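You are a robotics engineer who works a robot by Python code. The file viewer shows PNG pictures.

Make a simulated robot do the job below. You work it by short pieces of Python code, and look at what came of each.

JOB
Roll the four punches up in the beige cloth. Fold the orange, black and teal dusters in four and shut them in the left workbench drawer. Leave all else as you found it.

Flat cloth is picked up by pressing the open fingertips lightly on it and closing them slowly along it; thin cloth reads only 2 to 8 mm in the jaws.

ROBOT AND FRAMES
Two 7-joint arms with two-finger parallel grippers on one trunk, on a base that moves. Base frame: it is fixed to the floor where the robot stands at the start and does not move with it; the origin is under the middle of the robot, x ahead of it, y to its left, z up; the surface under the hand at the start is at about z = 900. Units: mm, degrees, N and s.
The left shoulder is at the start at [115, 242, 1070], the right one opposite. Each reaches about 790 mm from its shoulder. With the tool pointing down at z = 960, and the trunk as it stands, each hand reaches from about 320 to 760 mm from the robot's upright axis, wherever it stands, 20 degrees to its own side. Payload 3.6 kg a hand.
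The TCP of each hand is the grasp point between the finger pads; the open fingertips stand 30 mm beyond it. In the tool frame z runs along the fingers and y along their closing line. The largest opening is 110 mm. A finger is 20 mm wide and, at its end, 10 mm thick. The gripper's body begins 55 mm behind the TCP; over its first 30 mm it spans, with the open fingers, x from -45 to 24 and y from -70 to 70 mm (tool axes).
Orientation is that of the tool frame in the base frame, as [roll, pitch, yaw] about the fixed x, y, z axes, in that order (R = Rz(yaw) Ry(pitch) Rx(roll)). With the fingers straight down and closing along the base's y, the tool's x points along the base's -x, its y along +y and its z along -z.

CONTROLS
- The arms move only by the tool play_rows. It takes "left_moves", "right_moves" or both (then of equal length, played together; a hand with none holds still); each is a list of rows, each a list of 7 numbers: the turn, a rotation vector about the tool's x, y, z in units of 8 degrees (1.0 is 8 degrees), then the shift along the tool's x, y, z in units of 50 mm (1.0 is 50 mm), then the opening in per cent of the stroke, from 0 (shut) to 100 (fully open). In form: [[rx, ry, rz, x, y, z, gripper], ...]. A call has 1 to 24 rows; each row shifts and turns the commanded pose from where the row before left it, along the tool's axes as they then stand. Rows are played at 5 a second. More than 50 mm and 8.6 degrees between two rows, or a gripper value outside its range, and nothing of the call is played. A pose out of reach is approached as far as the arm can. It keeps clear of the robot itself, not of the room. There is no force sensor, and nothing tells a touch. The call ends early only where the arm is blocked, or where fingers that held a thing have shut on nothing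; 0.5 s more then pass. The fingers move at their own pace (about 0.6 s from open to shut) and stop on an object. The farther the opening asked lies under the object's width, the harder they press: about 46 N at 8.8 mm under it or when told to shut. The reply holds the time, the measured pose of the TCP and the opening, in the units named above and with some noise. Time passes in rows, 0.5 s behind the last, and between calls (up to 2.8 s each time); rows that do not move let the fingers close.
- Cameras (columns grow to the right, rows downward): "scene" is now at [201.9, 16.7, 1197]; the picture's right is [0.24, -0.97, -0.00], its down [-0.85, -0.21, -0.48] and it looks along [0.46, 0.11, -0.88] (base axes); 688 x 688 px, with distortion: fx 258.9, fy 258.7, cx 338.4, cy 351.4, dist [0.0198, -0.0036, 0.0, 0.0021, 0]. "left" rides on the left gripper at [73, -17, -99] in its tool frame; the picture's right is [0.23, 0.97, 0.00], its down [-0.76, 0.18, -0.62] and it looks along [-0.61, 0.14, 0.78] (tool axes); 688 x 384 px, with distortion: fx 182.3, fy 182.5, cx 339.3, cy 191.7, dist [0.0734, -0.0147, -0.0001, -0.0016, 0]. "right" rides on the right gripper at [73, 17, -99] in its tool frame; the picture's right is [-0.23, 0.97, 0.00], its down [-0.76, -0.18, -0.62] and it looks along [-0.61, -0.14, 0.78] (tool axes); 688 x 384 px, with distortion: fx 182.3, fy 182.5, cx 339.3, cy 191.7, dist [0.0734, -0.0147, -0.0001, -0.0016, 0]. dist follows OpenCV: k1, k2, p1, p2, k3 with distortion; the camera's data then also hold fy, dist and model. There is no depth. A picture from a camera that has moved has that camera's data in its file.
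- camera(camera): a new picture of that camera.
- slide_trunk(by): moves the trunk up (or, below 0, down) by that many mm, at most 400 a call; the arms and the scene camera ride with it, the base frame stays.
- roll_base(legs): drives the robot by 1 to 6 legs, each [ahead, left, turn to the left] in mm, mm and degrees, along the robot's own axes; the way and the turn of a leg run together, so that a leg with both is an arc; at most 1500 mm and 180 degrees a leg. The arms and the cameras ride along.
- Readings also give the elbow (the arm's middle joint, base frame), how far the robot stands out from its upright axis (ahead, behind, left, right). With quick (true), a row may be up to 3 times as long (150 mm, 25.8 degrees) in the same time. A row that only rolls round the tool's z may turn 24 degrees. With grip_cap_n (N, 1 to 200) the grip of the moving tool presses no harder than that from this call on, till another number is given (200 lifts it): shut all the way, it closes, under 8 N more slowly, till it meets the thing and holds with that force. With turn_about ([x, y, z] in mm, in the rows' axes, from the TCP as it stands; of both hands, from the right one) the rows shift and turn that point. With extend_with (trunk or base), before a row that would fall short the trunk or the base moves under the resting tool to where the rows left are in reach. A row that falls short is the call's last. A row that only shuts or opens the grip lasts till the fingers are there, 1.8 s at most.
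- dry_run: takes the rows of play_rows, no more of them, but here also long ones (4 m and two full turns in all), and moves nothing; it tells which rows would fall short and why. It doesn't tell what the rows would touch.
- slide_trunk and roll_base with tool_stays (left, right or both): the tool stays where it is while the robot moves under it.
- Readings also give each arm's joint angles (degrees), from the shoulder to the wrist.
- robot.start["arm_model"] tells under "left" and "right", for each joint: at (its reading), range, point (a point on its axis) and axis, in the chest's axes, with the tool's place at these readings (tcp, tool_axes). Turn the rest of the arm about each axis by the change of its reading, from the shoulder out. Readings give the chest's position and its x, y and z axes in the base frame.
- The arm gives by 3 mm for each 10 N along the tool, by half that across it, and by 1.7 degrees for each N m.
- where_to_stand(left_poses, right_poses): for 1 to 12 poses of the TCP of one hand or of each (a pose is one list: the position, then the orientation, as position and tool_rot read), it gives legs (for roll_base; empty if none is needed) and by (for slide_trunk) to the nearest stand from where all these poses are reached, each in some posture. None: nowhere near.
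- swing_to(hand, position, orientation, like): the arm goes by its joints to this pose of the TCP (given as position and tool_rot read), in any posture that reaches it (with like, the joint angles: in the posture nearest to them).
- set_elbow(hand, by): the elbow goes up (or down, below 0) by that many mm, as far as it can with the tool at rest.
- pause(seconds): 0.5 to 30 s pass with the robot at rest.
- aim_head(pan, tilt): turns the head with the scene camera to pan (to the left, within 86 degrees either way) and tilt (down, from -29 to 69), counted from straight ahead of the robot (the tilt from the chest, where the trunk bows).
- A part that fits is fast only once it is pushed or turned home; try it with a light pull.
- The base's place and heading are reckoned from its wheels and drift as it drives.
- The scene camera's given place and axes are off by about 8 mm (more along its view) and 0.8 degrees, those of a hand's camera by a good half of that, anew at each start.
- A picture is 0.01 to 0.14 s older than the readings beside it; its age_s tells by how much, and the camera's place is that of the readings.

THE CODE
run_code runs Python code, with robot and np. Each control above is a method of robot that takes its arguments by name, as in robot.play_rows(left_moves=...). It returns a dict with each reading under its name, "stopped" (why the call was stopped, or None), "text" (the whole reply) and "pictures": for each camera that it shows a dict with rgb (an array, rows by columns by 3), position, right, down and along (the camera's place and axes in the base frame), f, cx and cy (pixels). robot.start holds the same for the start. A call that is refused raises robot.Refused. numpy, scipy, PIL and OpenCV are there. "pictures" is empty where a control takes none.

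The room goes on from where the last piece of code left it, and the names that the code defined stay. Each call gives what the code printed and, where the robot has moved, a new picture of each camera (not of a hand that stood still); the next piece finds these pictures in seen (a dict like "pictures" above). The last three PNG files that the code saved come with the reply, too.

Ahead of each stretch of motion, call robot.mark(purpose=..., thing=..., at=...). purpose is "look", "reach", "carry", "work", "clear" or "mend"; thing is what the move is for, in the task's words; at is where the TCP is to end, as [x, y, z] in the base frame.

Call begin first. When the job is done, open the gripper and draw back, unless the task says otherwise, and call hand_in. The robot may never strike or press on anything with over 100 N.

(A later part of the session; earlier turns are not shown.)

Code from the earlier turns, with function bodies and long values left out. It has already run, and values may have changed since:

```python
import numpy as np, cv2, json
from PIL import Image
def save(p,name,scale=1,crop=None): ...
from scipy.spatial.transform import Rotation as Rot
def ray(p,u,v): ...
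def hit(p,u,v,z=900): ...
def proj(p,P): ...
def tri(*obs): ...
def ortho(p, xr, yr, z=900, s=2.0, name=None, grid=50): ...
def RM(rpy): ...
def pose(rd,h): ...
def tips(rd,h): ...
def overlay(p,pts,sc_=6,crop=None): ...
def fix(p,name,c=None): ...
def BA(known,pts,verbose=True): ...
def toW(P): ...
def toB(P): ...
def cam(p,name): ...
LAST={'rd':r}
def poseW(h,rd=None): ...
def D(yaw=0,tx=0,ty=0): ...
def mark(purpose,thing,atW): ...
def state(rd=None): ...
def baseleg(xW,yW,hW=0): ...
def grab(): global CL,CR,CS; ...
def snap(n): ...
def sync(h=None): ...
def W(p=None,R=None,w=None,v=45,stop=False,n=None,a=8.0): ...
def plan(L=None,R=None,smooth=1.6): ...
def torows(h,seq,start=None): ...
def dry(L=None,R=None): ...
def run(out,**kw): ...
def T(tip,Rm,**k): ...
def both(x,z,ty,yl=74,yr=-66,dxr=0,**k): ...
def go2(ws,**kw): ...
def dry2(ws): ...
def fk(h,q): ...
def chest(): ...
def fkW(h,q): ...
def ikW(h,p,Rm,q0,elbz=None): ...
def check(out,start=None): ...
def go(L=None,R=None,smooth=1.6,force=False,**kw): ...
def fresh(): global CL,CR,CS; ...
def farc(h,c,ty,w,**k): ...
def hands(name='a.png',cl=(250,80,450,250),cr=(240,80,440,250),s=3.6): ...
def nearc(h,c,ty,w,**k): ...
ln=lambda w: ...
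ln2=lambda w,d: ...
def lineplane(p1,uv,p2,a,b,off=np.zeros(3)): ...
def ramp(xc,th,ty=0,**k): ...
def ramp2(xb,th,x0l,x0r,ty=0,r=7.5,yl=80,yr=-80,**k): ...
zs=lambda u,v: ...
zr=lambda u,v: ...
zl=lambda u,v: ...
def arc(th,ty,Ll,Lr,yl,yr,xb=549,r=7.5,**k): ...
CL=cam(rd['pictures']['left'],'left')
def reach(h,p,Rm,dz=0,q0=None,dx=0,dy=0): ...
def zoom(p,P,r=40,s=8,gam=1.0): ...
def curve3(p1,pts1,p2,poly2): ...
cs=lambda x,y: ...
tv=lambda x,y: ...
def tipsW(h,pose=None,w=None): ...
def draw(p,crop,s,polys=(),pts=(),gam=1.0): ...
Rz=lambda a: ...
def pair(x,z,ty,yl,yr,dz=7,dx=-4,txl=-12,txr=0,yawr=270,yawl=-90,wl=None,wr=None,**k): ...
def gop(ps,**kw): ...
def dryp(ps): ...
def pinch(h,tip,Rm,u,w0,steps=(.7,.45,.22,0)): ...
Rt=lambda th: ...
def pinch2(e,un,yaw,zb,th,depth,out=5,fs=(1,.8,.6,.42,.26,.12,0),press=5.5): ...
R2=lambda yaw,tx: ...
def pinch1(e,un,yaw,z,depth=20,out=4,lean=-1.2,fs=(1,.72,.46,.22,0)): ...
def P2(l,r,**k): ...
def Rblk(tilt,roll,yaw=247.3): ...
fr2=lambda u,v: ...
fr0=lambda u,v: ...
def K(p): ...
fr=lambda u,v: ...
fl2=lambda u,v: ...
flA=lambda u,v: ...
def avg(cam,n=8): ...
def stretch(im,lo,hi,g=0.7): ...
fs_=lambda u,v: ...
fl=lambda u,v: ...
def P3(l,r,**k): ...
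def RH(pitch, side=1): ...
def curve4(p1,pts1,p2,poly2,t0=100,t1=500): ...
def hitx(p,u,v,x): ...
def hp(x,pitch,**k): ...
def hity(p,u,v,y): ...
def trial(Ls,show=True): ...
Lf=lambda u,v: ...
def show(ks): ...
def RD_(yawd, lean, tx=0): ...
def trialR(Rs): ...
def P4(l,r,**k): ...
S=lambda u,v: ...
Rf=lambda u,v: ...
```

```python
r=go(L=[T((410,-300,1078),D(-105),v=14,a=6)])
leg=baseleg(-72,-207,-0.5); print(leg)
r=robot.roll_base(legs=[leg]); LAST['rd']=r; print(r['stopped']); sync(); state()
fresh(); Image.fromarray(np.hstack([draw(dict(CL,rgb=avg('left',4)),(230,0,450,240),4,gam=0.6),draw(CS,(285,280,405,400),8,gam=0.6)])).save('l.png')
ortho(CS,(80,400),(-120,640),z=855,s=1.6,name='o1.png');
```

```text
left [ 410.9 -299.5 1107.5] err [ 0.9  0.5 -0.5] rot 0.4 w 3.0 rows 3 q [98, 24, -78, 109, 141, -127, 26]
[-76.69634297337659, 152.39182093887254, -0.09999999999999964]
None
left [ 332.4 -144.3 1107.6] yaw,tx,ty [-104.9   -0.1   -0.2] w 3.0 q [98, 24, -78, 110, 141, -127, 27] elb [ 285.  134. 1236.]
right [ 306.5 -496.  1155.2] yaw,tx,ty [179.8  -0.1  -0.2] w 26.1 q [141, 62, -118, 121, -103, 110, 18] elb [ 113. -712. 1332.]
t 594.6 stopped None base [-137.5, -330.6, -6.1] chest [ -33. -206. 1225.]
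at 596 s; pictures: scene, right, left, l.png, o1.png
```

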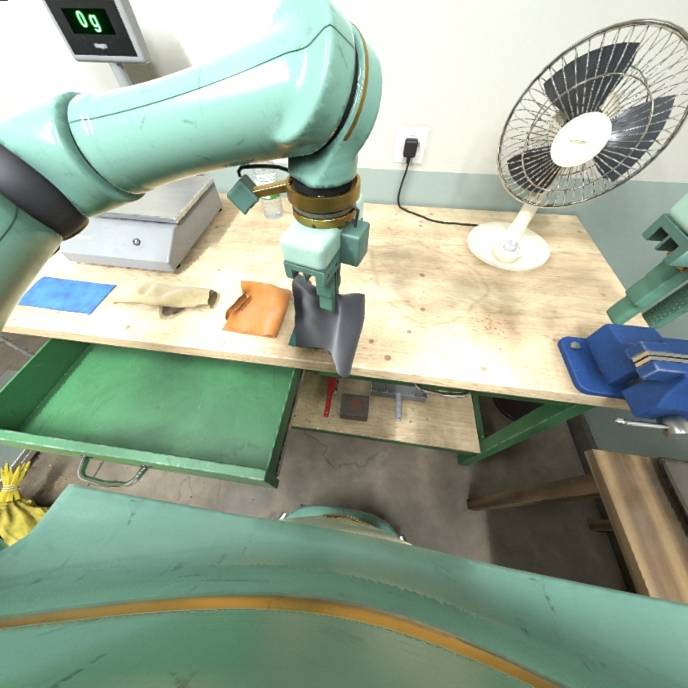

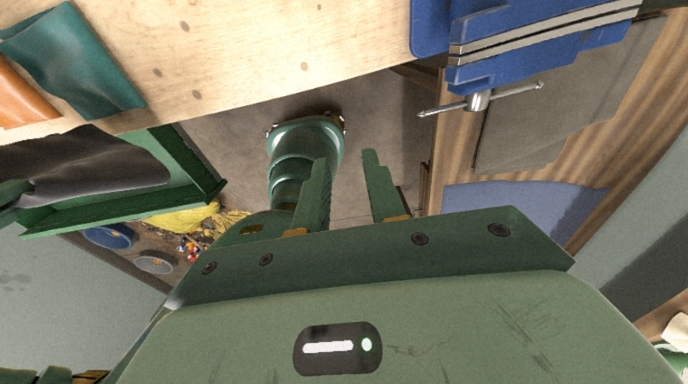

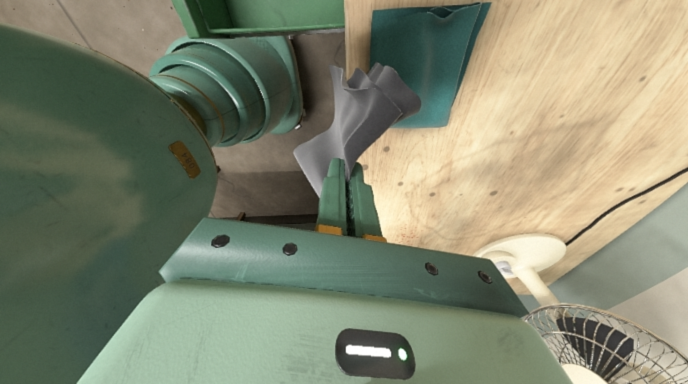

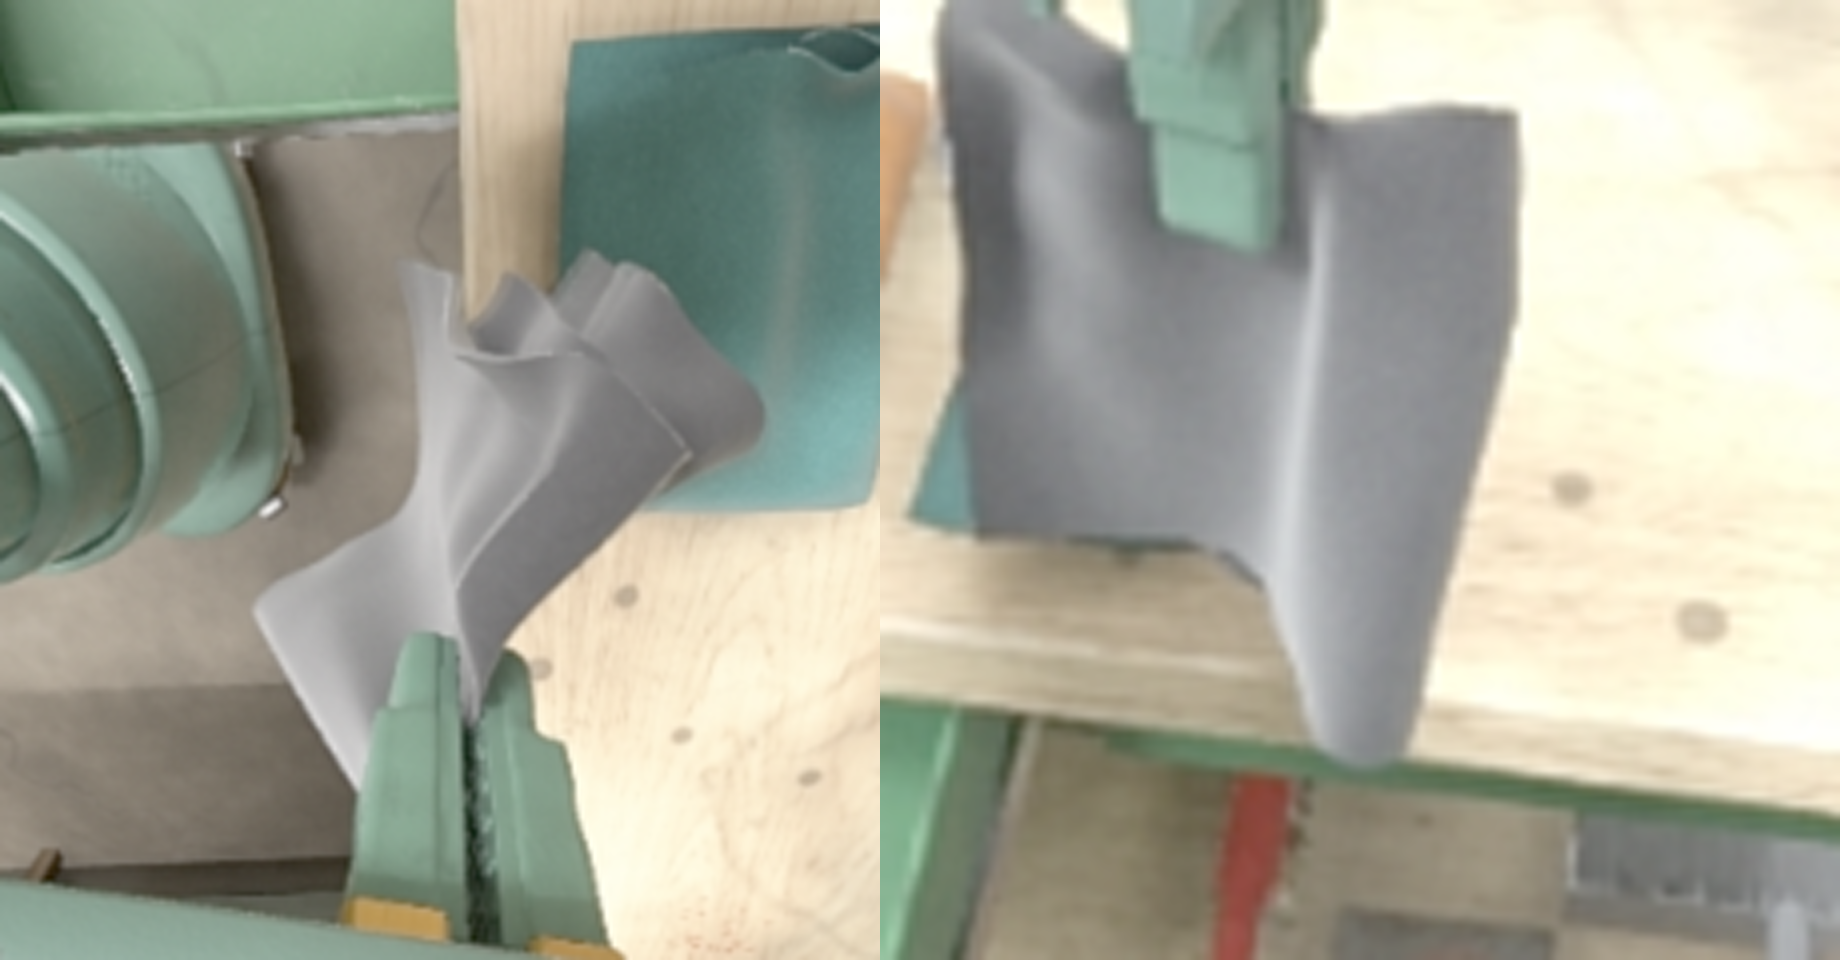

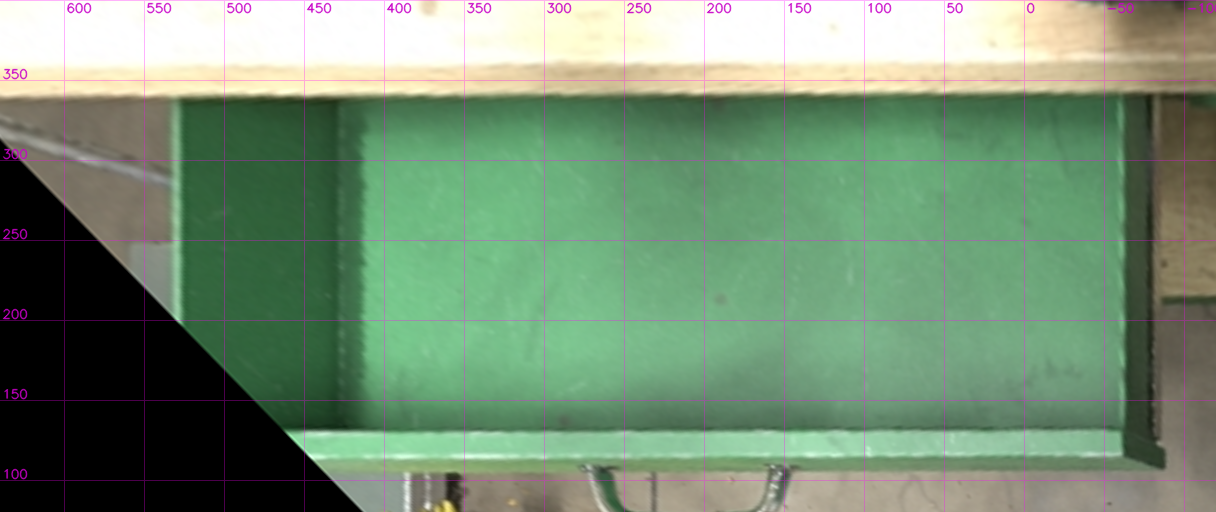

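```python
mark('carry','black duster',np.array([218,50,795]))
Ls=[T((315,30,1075),D(-135,0,-2),v=34),T((255,190,1040),D(-168,0,-5),v=34),T((220,225,970),D(-180,0,-7),v=28),T((218,228,885),D(-180,0,-7),v=24),T((218,212,855),D(-180,4,-7),v=14),T((218,170,822),D(-180,8,-7),v=16)]
r=go(L=Ls)
fresh(); Image.fromarray(np.hstack([draw(dict(CL,rgb=avg('left',4)),(160,0,460,260),3.5,gam=0.6),draw(CS,(110,340,250,470),7,gam=0.6)])).save('l.png')
```

```text
left [214.3 165.  851.2] err [-0.1 -0.8 -0.3] rot 0.2 w 3.0 rows 23 q [45, 83, -80, 133, 67, -81, -94]
at 601 s; pictures: scene, left
```

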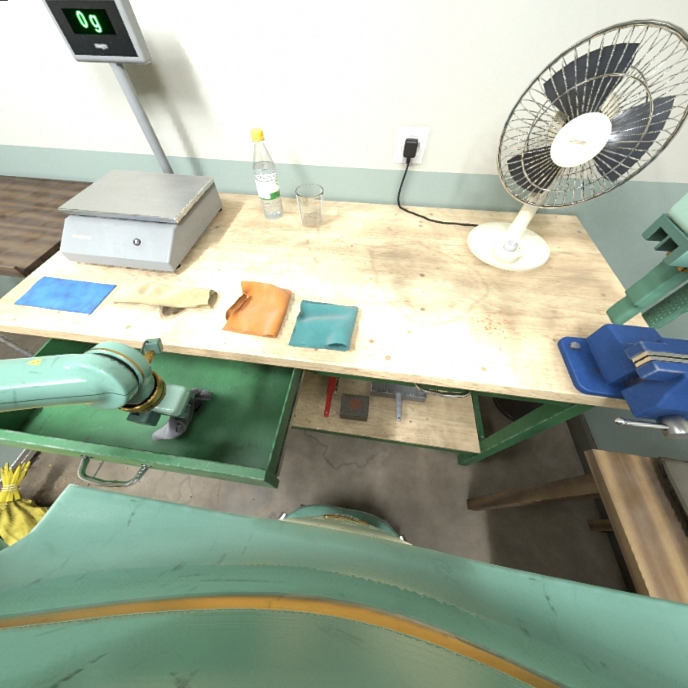

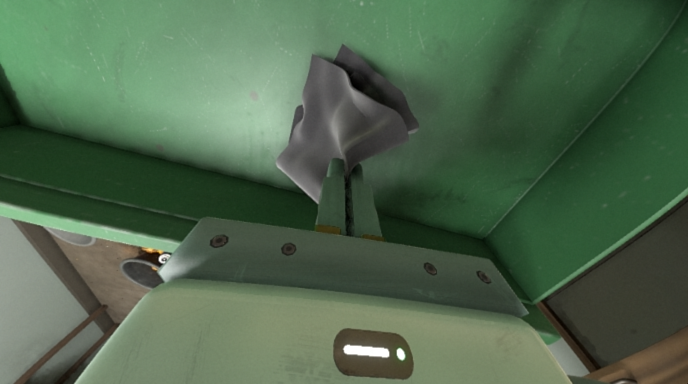

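```python
b=dict(CL,rgb=avg('left',5))
for z in (740,745,750): print(z,hit(b,486,239,z).round(1),hit(b,21,124,z).round(1),hit(b,253,96,z).round(1),hit(CS,168,388.5,z).round(1))
Image.fromarray(draw(b,(240,20,450,230),4.5,gam=0.6)).save('l2.png')
Image.fromarray(draw(dict(CS,rgb=avg('scene',4)),(90,320,250,460),7,gam=0.6)).save('s2.png')
```

```text
740 [135.9 -46.9 740. ] [122.5 595.2 740. ] [238.3 286.9 740. ] [296.7 280.9 740. ]
745 [139.1 -42.  745. ] [126.  585.5 745. ] [239.2 284.3 745. ] [294.8 277.  745. ]
750 [142.4 -37.  750. ] [129.6 575.8 750. ] [240.1 281.6 750. ] [292.9 273.  750. ]
at 601 s; pictures: l2.png, s2.png
```

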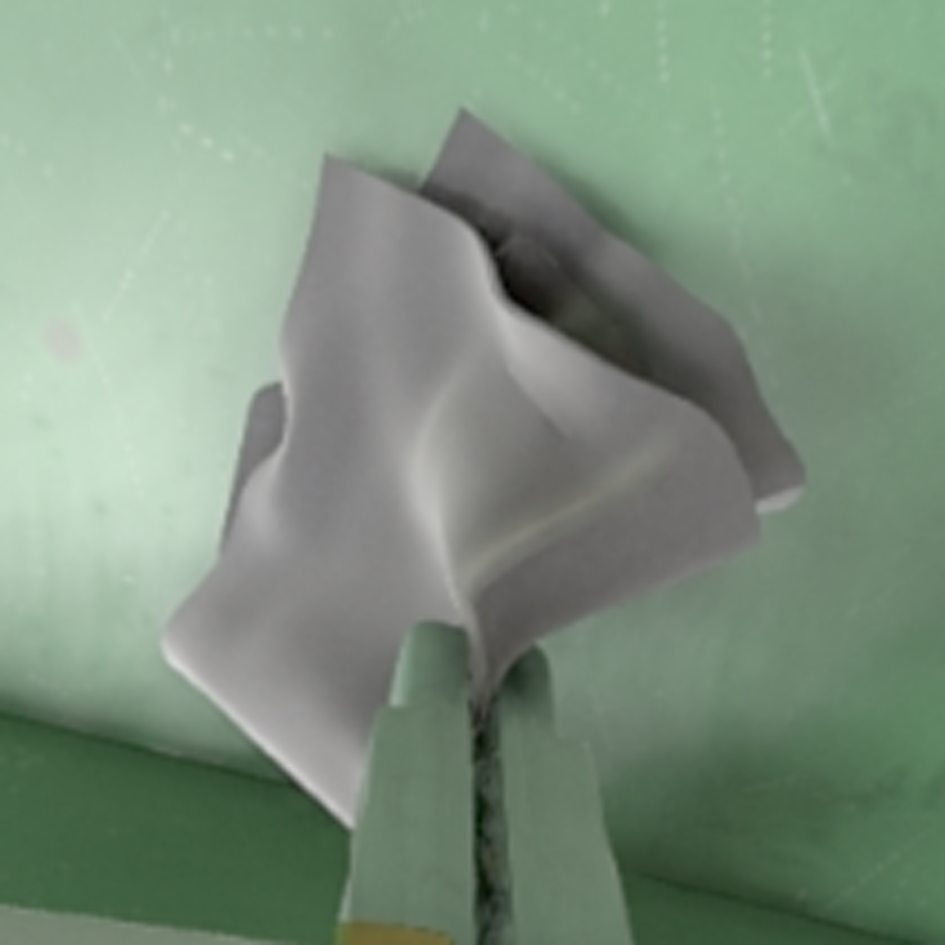

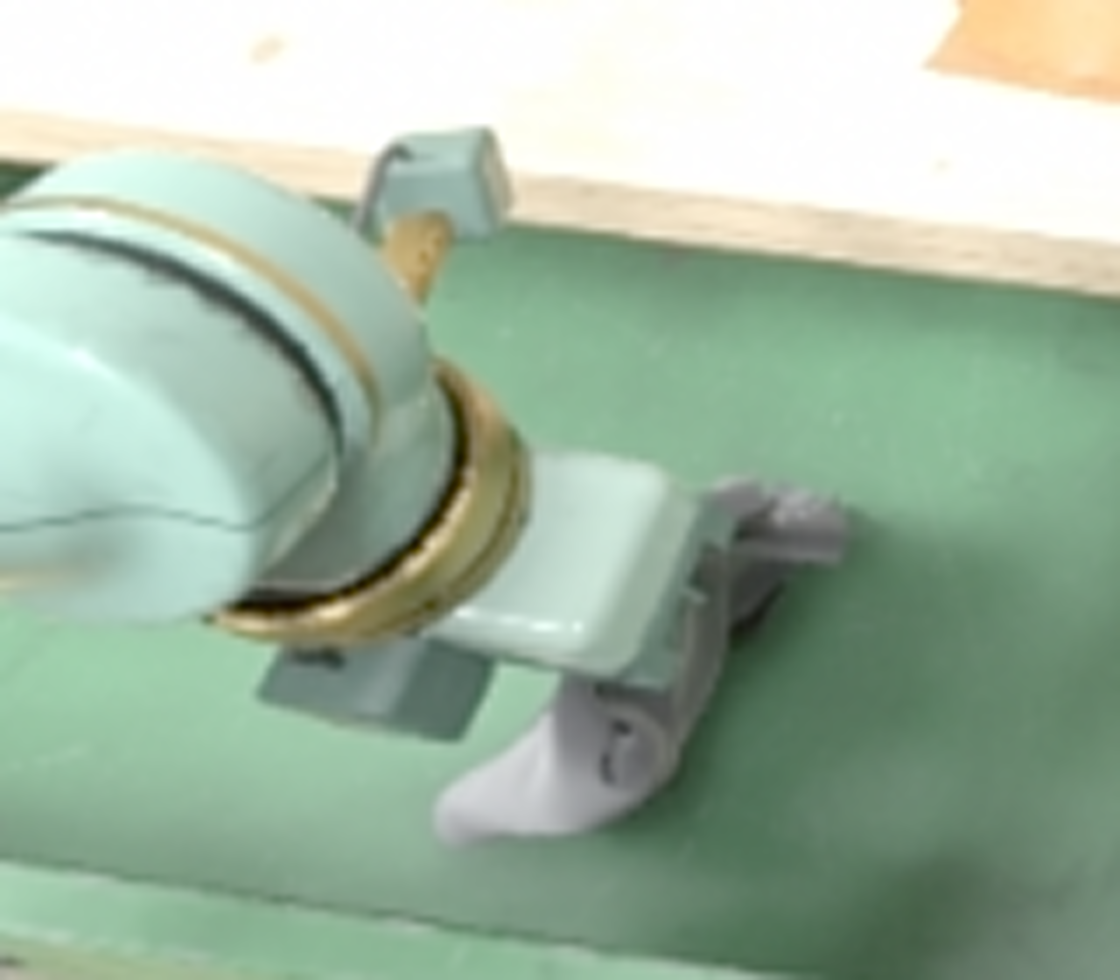

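```python
r=go(L=[T((218,125,797),D(-180,8,-7),v=16),T((218,82,777),D(-180,5,-7),v=16),T((218,52,767),D(-180,1,-7),v=12)])
fresh(); b=dict(CL,rgb=avg('left',5))
Image.fromarray(np.hstack([draw(b,(160,0,480,260),3.5,gam=0.6),draw(CS,(150,340,300,470),7,gam=0.6)])).save('l2.png')
```

```text
left [213.9  49.9 796.9] err [-0.5 -1.6  0.1] rot 0.3 w 3.0 rows 9 q [43, 63, -86, 129, 60, -86, -80]
at 603 s; pictures: scene, left
```

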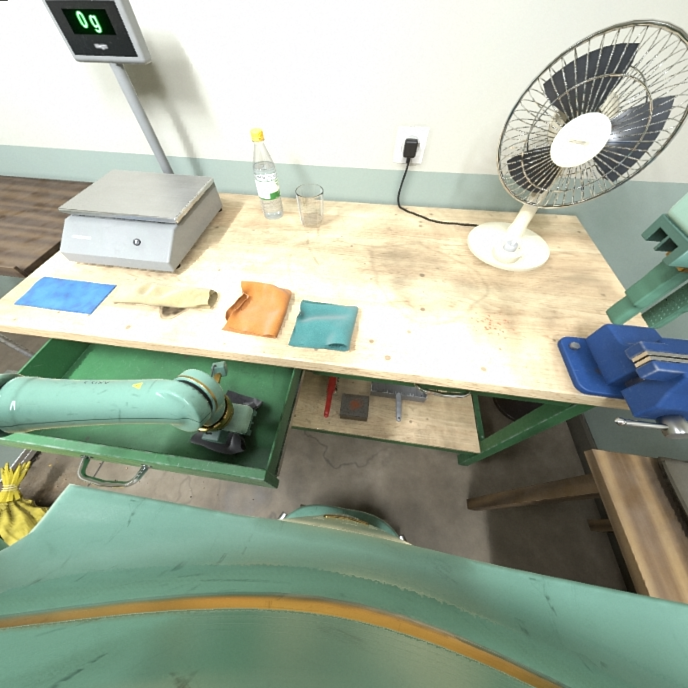

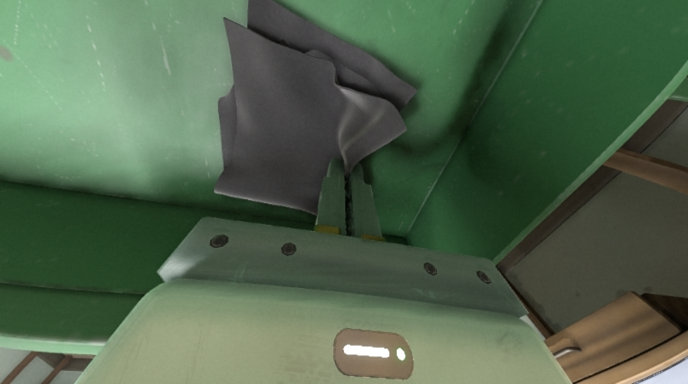

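```python
b=dict(CL,rgb=avg('left',5))
Image.fromarray(draw(b,(180,0,460,240),4.2,gam=0.6)).save('l3.png')
for z in (740,745,750,755): print(z,hit(b,4,53,z).round(1),hit(b,406,237,z).round(1),hit(b,540,0,z).round(1), 'corners',hit(b,223.5,17,z+4).round(1),hit(b,215,192,z+8).round(1))
```

```text
740 [240.1 291.8 740. ] [134.1 -46.8 740. ] [339.1 -43.9 740. ] corners [291.7 143.6 744. ] [159.1 165.6 748. ]
745 [241.3 284.9 745. ] [138.5 -43.3 745. ] [337.3 -40.5 745. ] corners [291.3 141.2 749. ] [162.9 162.4 753. ]
750 [242.5 278.  750. ] [143.  -39.8 750. ] [335.4 -37.1 750. ] corners [290.9 138.8 754. ] [166.8 159.2 758. ]
755 [243.7 271.1 755. ] [147.4 -36.3 755. ] [333.6 -33.7 755. ] corners [290.5 136.4 759. ] [170.6 156.  763. ]
at 603 s; pictures: l3.png
```

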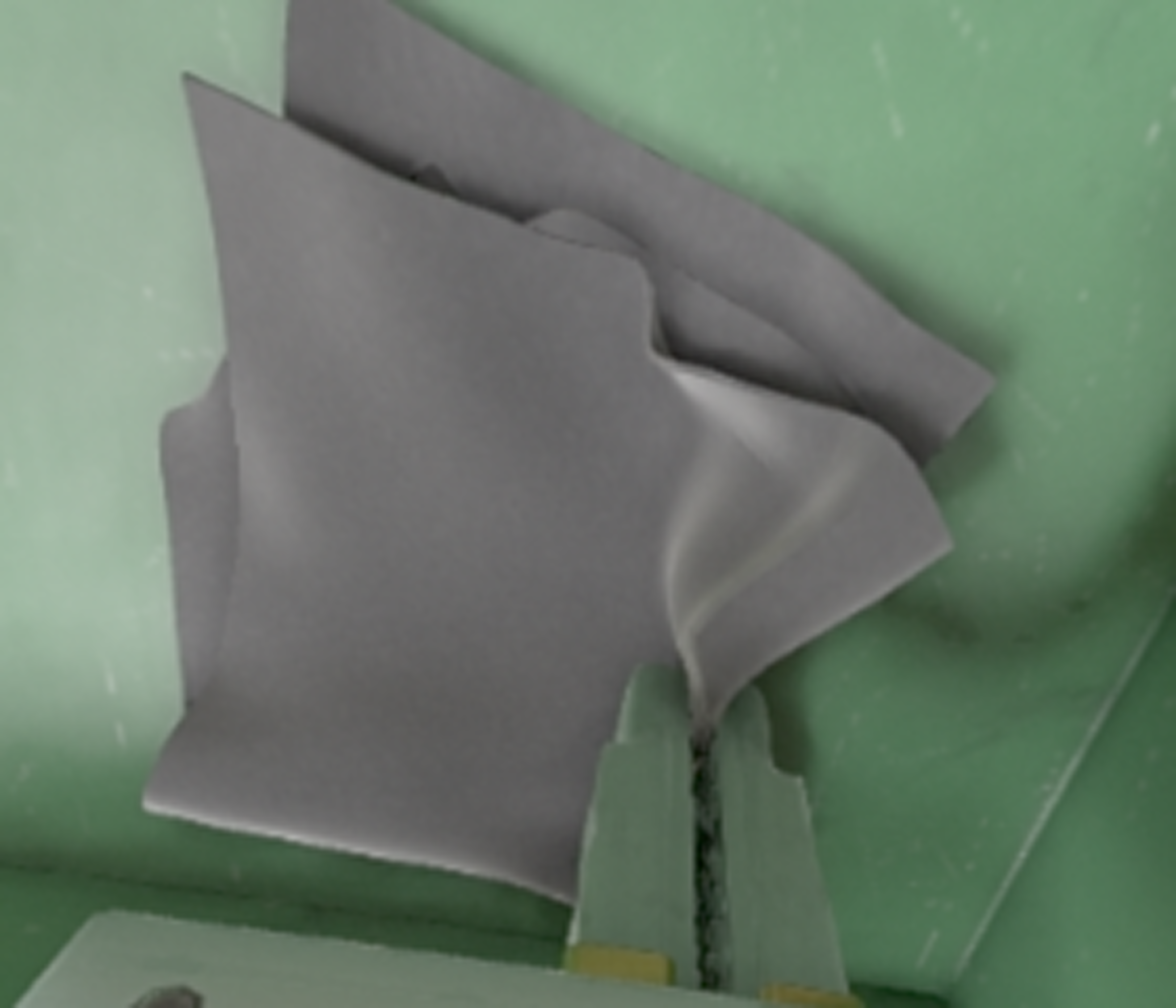

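```python
Rm=D(-180,0,-7)
r=go(L=[T((218,48,755),Rm,v=7)])
mark('clear','black duster',np.array([225,60,900]))
r=go(L=[T((218,43,755),Rm,w=13,n=1),T((218,37,755),Rm,w=25,n=1),T((218,32,756),Rm,w=37,n=1),T((218,31,765),Rm,w=44,n=1),T((218,33,790),Rm,w=44,n=1),T((224,55,840),Rm,w=44,v=30),T((235,85,880),Rm,v=30)])
fresh(); b=dict(CL,rgb=avg('left',5))
Image.fromarray(draw(b,(220,30,460,230),5,gam=0.6)).save('l3.png')
b['rgb']=(255*(b['rgb']/255.)**0.6).astype(np.uint8)
ortho(b,(120,340),(-50,200),z=752,s=4,name='o2.png',grid=20);
```

```text
left [214.6  47.2 786.6] err [ 0.3 -0.8  1.8] rot 0.1 w 3.0 rows 2 q [42, 62, -86, 127, 59, -83, -81]
left [231.4  84.4 910.3] err [ 0.  -0.6  0.5] rot 0.2 w 43.0 rows 9 q [55, 77, -77, 141, 84, -92, -85]
at 606 s; pictures: scene, left, l3.png, o2.png
```

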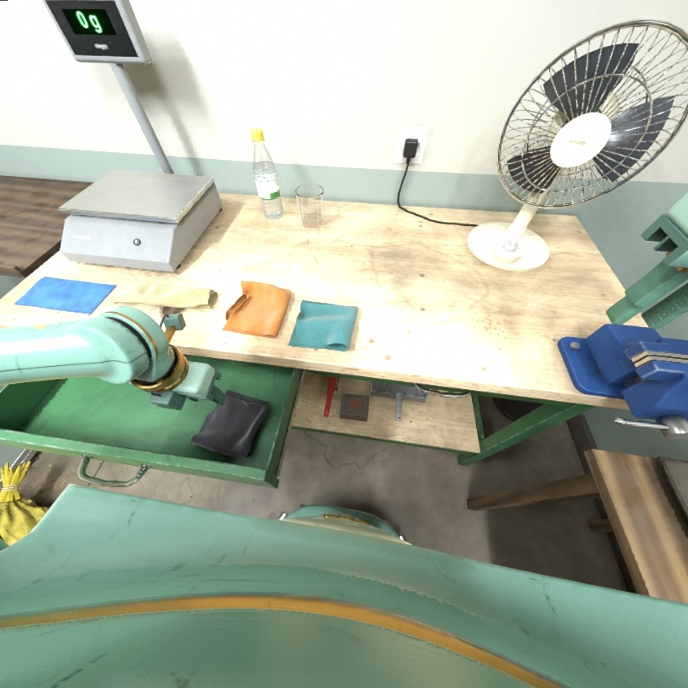

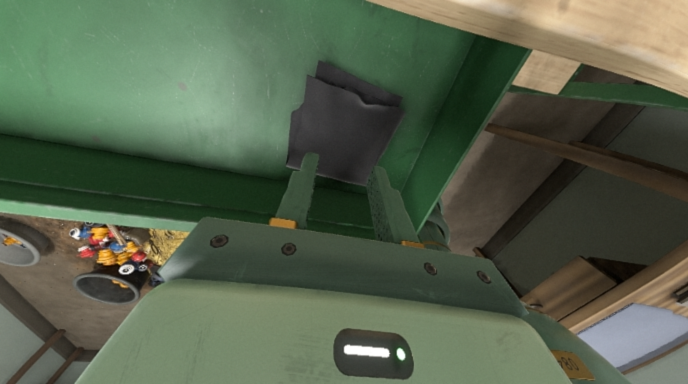

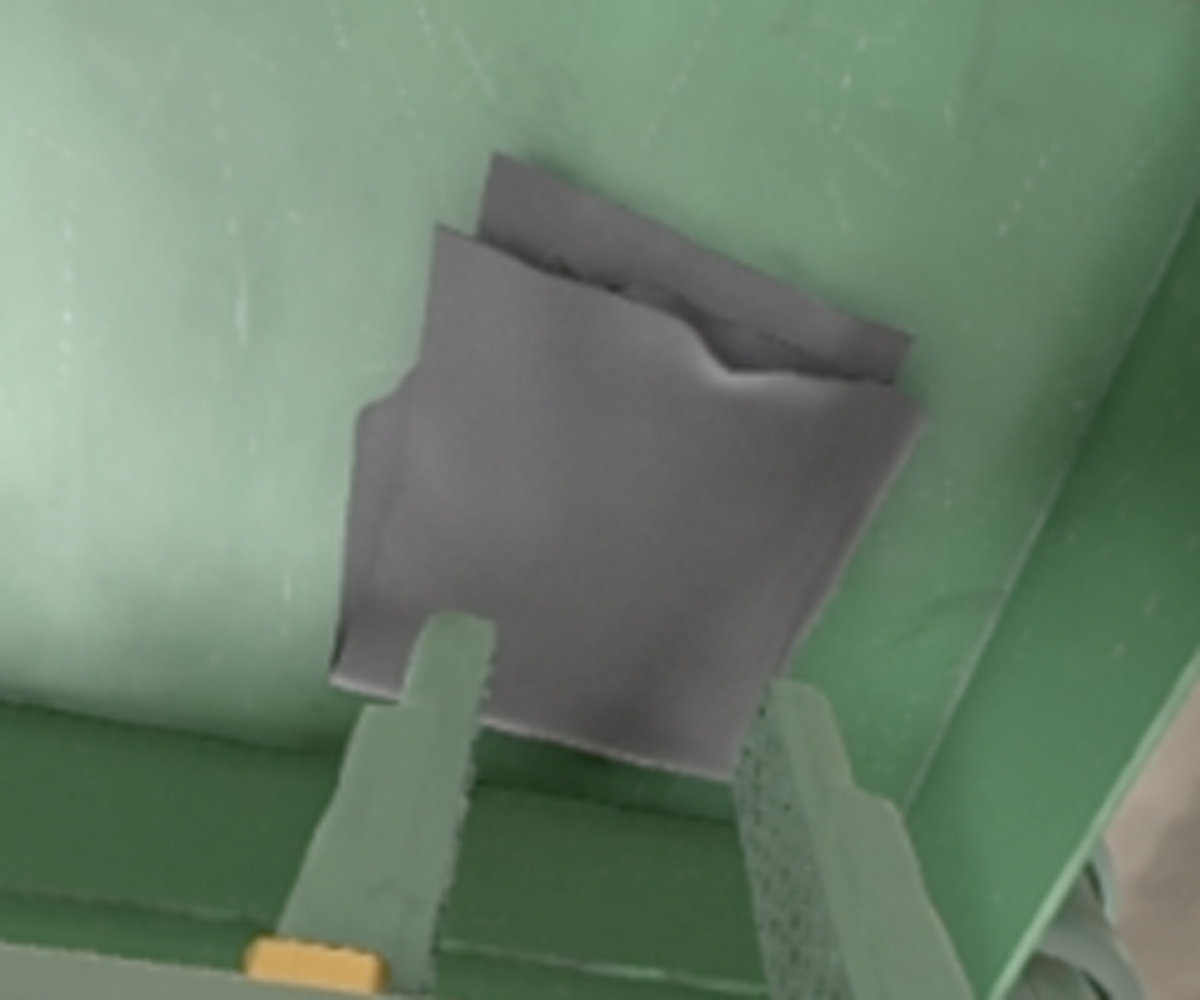

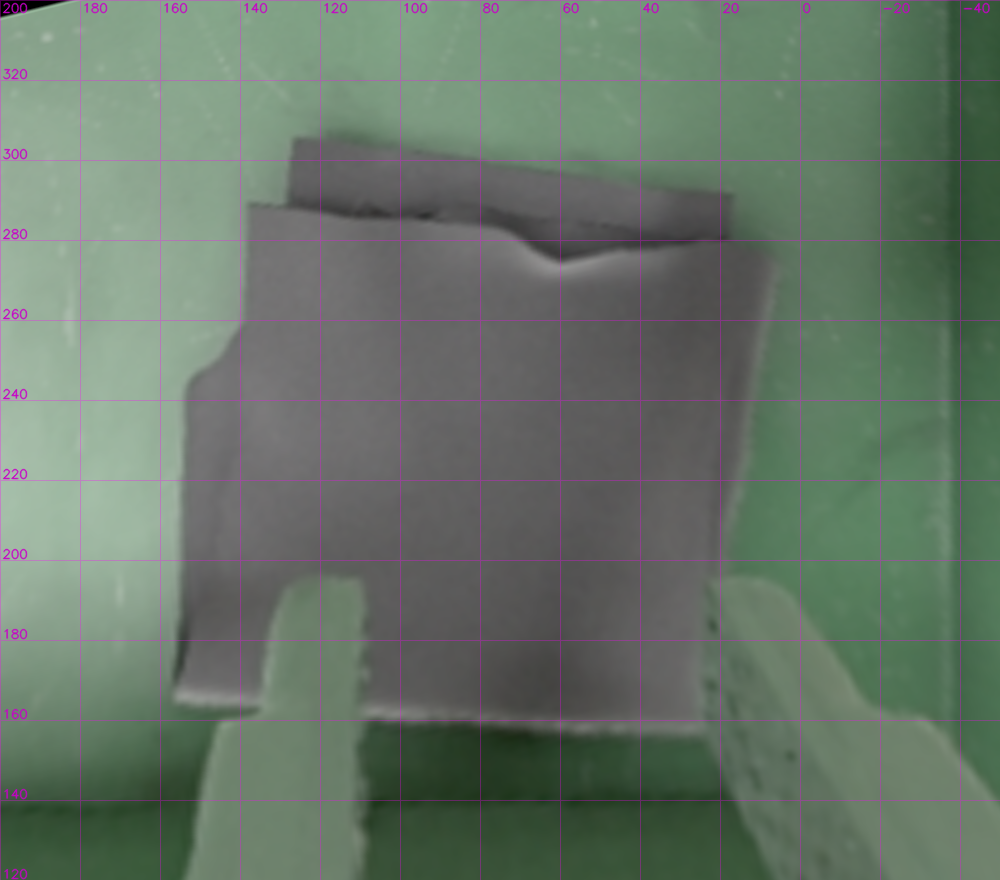

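```python
def pinch3(e,un,yaw,zb,th,depth,out=7,fs=(1,.88,.76,.64,.52,.41,.3,.2,.12),press=5.5,ty=0):
    w0=depth+out; ax=np.cross(un,[0,0,1.]); ws=[]
    for f in fs:
        w=w0*f; t=min(th/(w+8),0.1+0.02*max(th-2,0)); Rm=Rot.from_rotvec(ax*t).as_matrix()@D(yaw,0,ty)
        ws.append(T(np.r_[(e+un*(depth-w/2))[:2],zb+(w/2+8)*t-press],Rm,w=w,n=1))
    return ws+[W(w=0,n=1),W(n=2)]
e=np.array([220,15.5,0]); un=np.array([0.1,0.995,0])
ws=pinch3(e,un,-186,746,3.0,44,out=6,ty=-2,press=5); k0=ws[0]
print(k0['p']+k0['R']@[0,70,-55],k0['p']+k0['R']@[0,-70,-55])
mark('mend','black duster: tucked corner',k0['p'])
r=go(L=[W(k0['p']+[0,5,50],k0['R'],w=k0['w'],v=32),W(k0['p']+[0,0,20],k0['R'],v=18),W(k0['p']+[0,0,3],k0['R'],v=8),W(n=1)])
fresh(); Image.fromarray(draw(dict(CL,rgb=avg('left',4)),(180,0,560,280),3.2,gam=0.6)).save('l3.png')
```

```text
[211.2 -39.5 823.7] [225.8  99.5 831.4]
left [220.7  32.5 777.1] err [ 0.1 -0.4  1.5] rot 0.1 w 48.1 rows 8 q [44, 56, -86, 122, 67, -91, -85]
at 608 s; pictures: scene, left, l3.png
```

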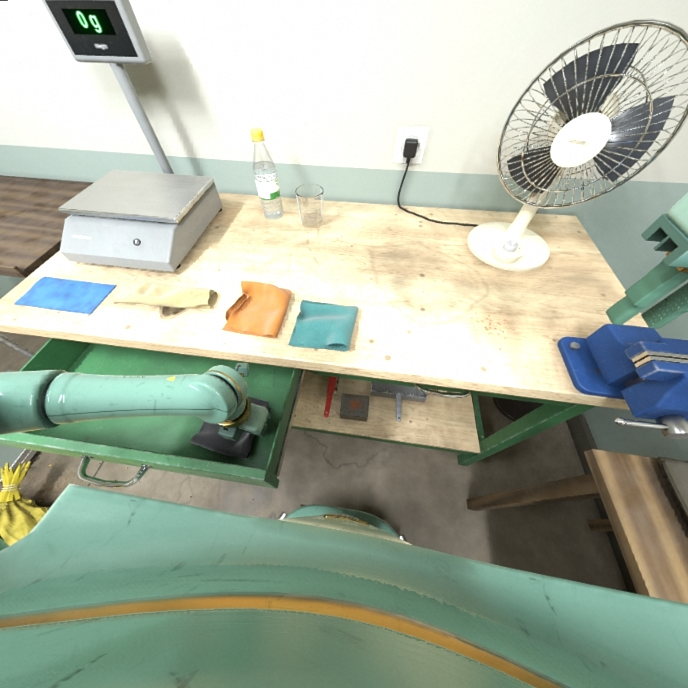

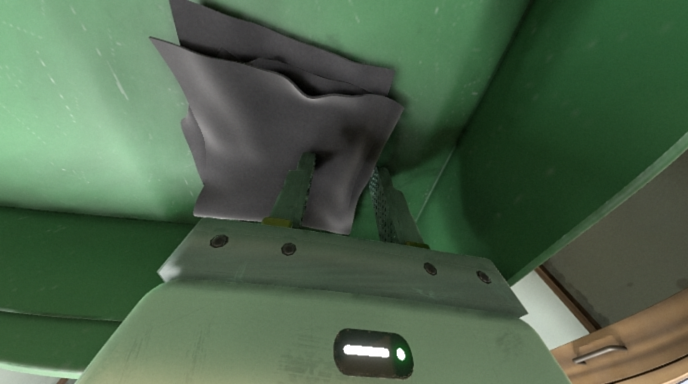

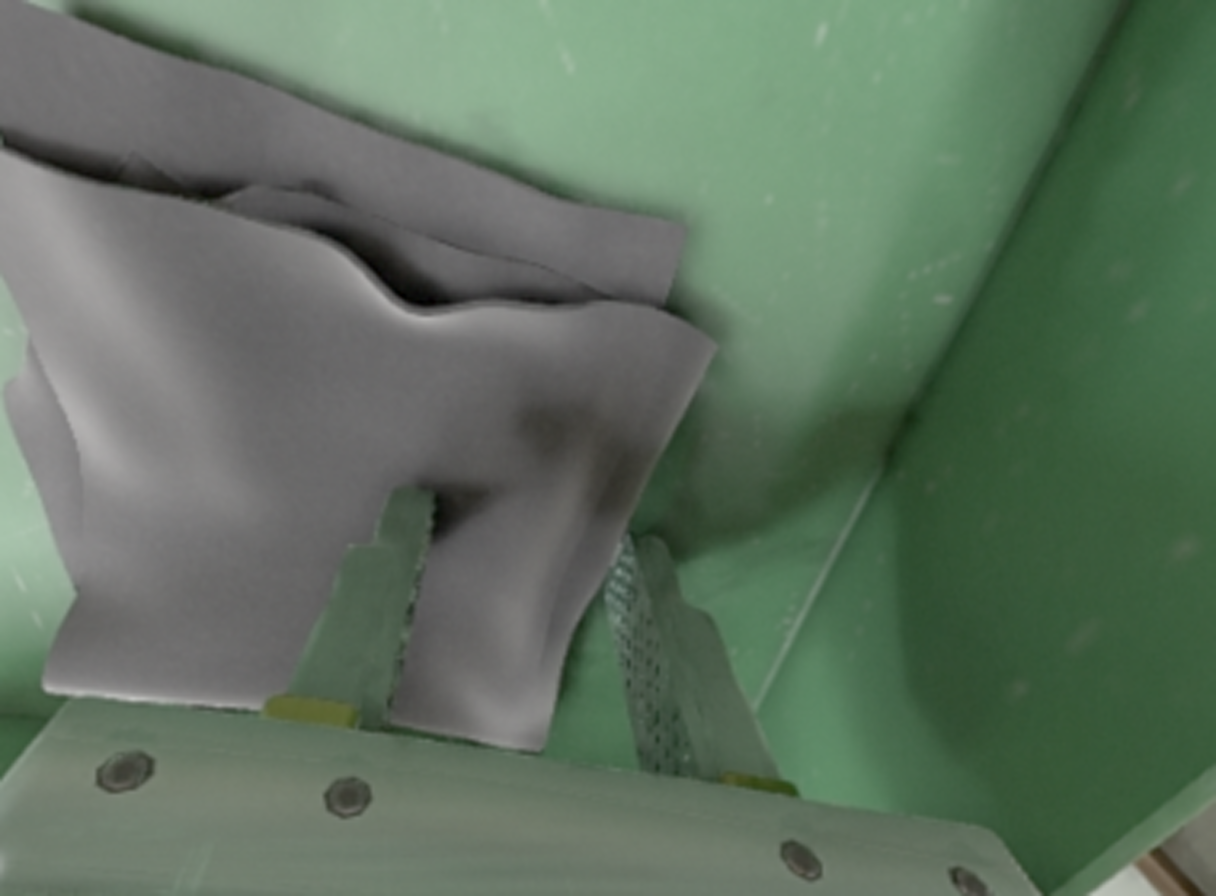

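```python
try:
    r=go(L=[W(k0['p'],k0['R'],n=1,stop=True)]+ws[1:],smooth=0,grip_cap_n=35)
except RuntimeError as ex: print(ex)
fresh(); i1=draw(CL,(180,0,480,260),3,gam=0.6)
r=go(L=[T((225,60,765),D(-186,6,-3),v=10),T((224,80,805),D(-184,12,-5),v=16)])
fresh(); Image.fromarray(np.hstack([i1,draw(dict(CL,rgb=avg('left',4)),(180,0,480,260),3,gam=0.6)])).save('l3.png')
Image.fromarray(draw(dict(CS,rgb=avg('scene',4)),(150,340,300,470),7,gam=0.6)).save('s3.png')
```

```text
left [223.1  49.9 777.2] err [ 0.4 -2.8  5.1] rot 0.3 w 3.3 rows 12 q [45, 57, -86, 122, 67, -94, -85]
left [221.5  73.7 834.2] err [ 0.  -0.1 -0. ] rot 0.2 w 3.3 rows 5 q [49, 62, -85, 132, 74, -107, -74]
at 612 s; pictures: scene, left, l3.png, s3.png
```

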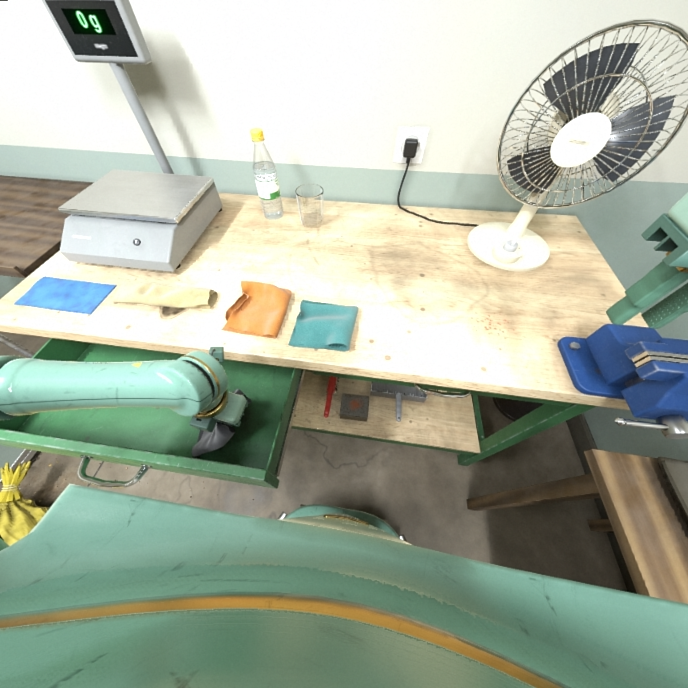

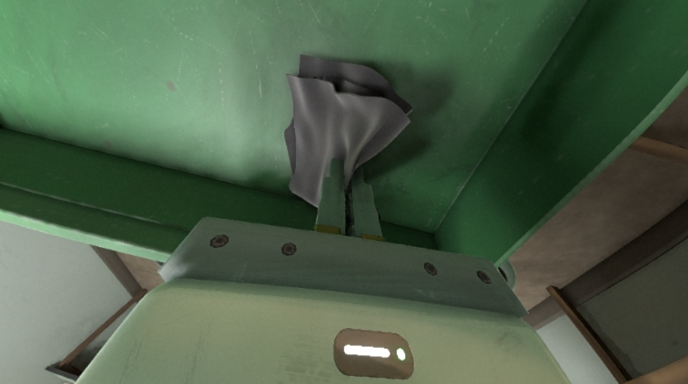

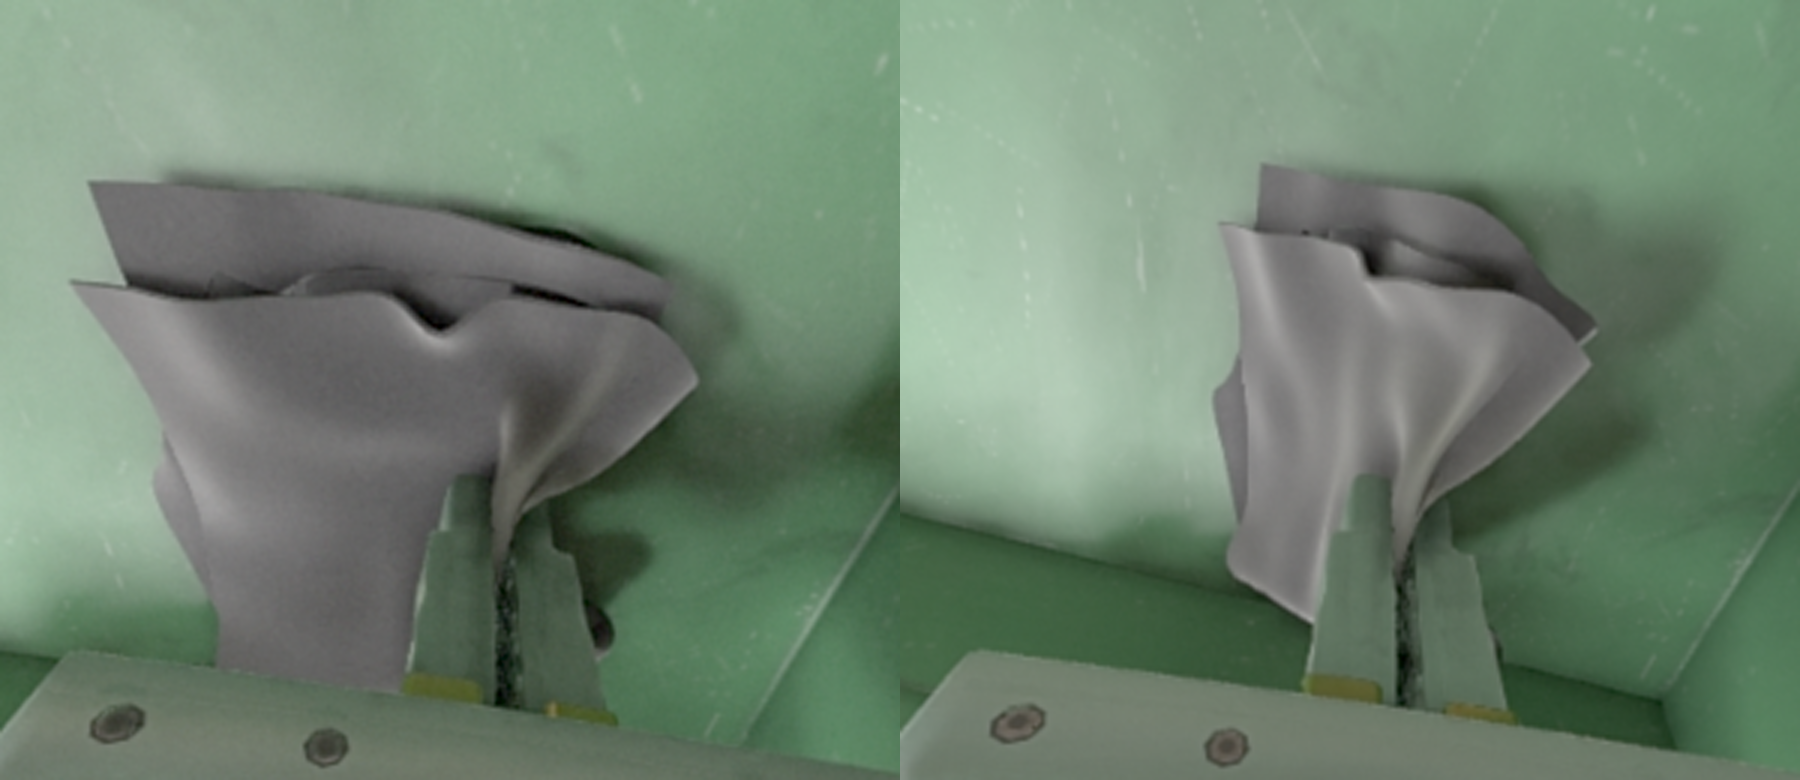

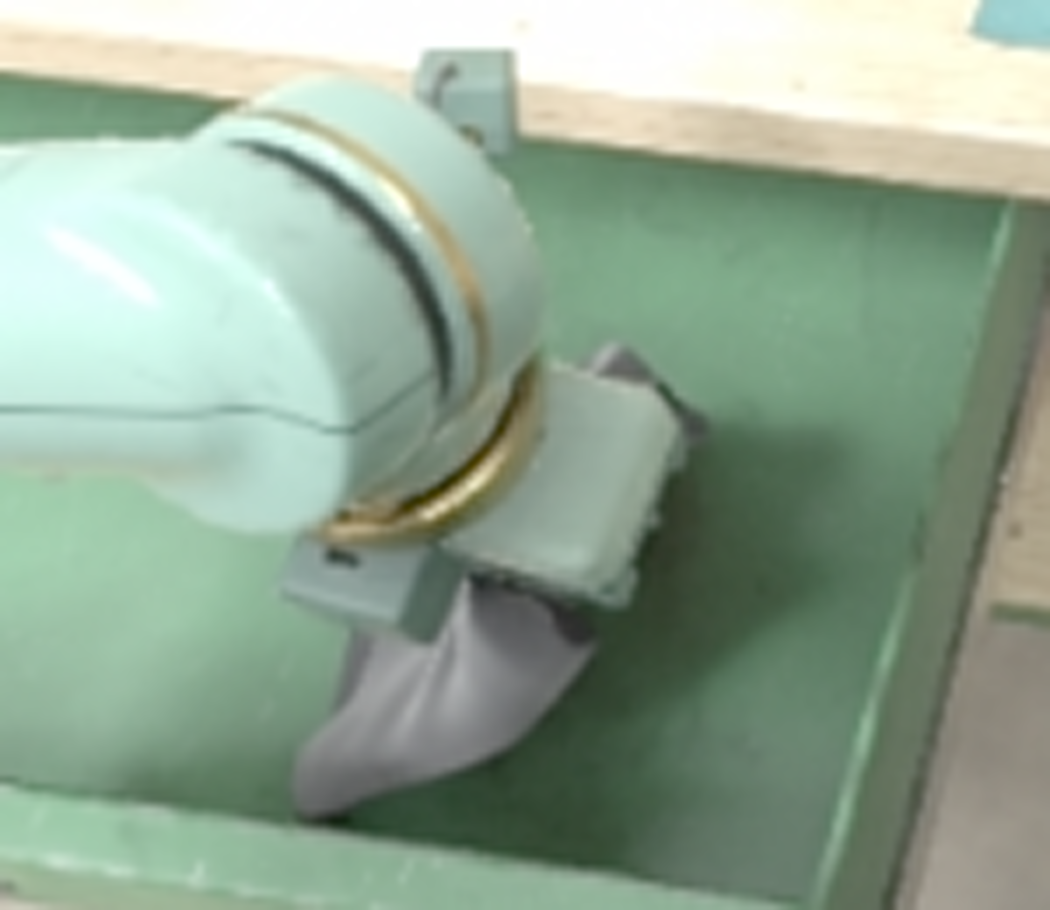

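```python
r=go(L=[T((224,115,860),D(-182,18,-5),v=20),T((226,190,893),D(-180,28,-5),v=24),T((226,280,895),D(-180,38,-5),v=22)]); robot.pause(seconds=0.6)
fresh(); b=dict(CL,rgb=avg('left',4)); a=dict(CS,rgb=avg('scene',4))
Image.fromarray(np.hstack([draw(b,(240,20,460,240),4.2,gam=0.6),draw(a,(70,330,224,484),6,gam=0.6)])).save('l3.png')
Image.fromarray(draw(dict(CR,rgb=avg('right',6)),(0,100,160,260),6,gam=0.5)).save('r3.png')
```

```text
left [223.9 261.5 918.7] err [-0.  -0.1  0.1] rot 0.2 w 3.3 rows 11 q [55, 85, -84, 133, 79, -121, -80]
at 616 s; pictures: scene, left, l3.png, r3.png
```

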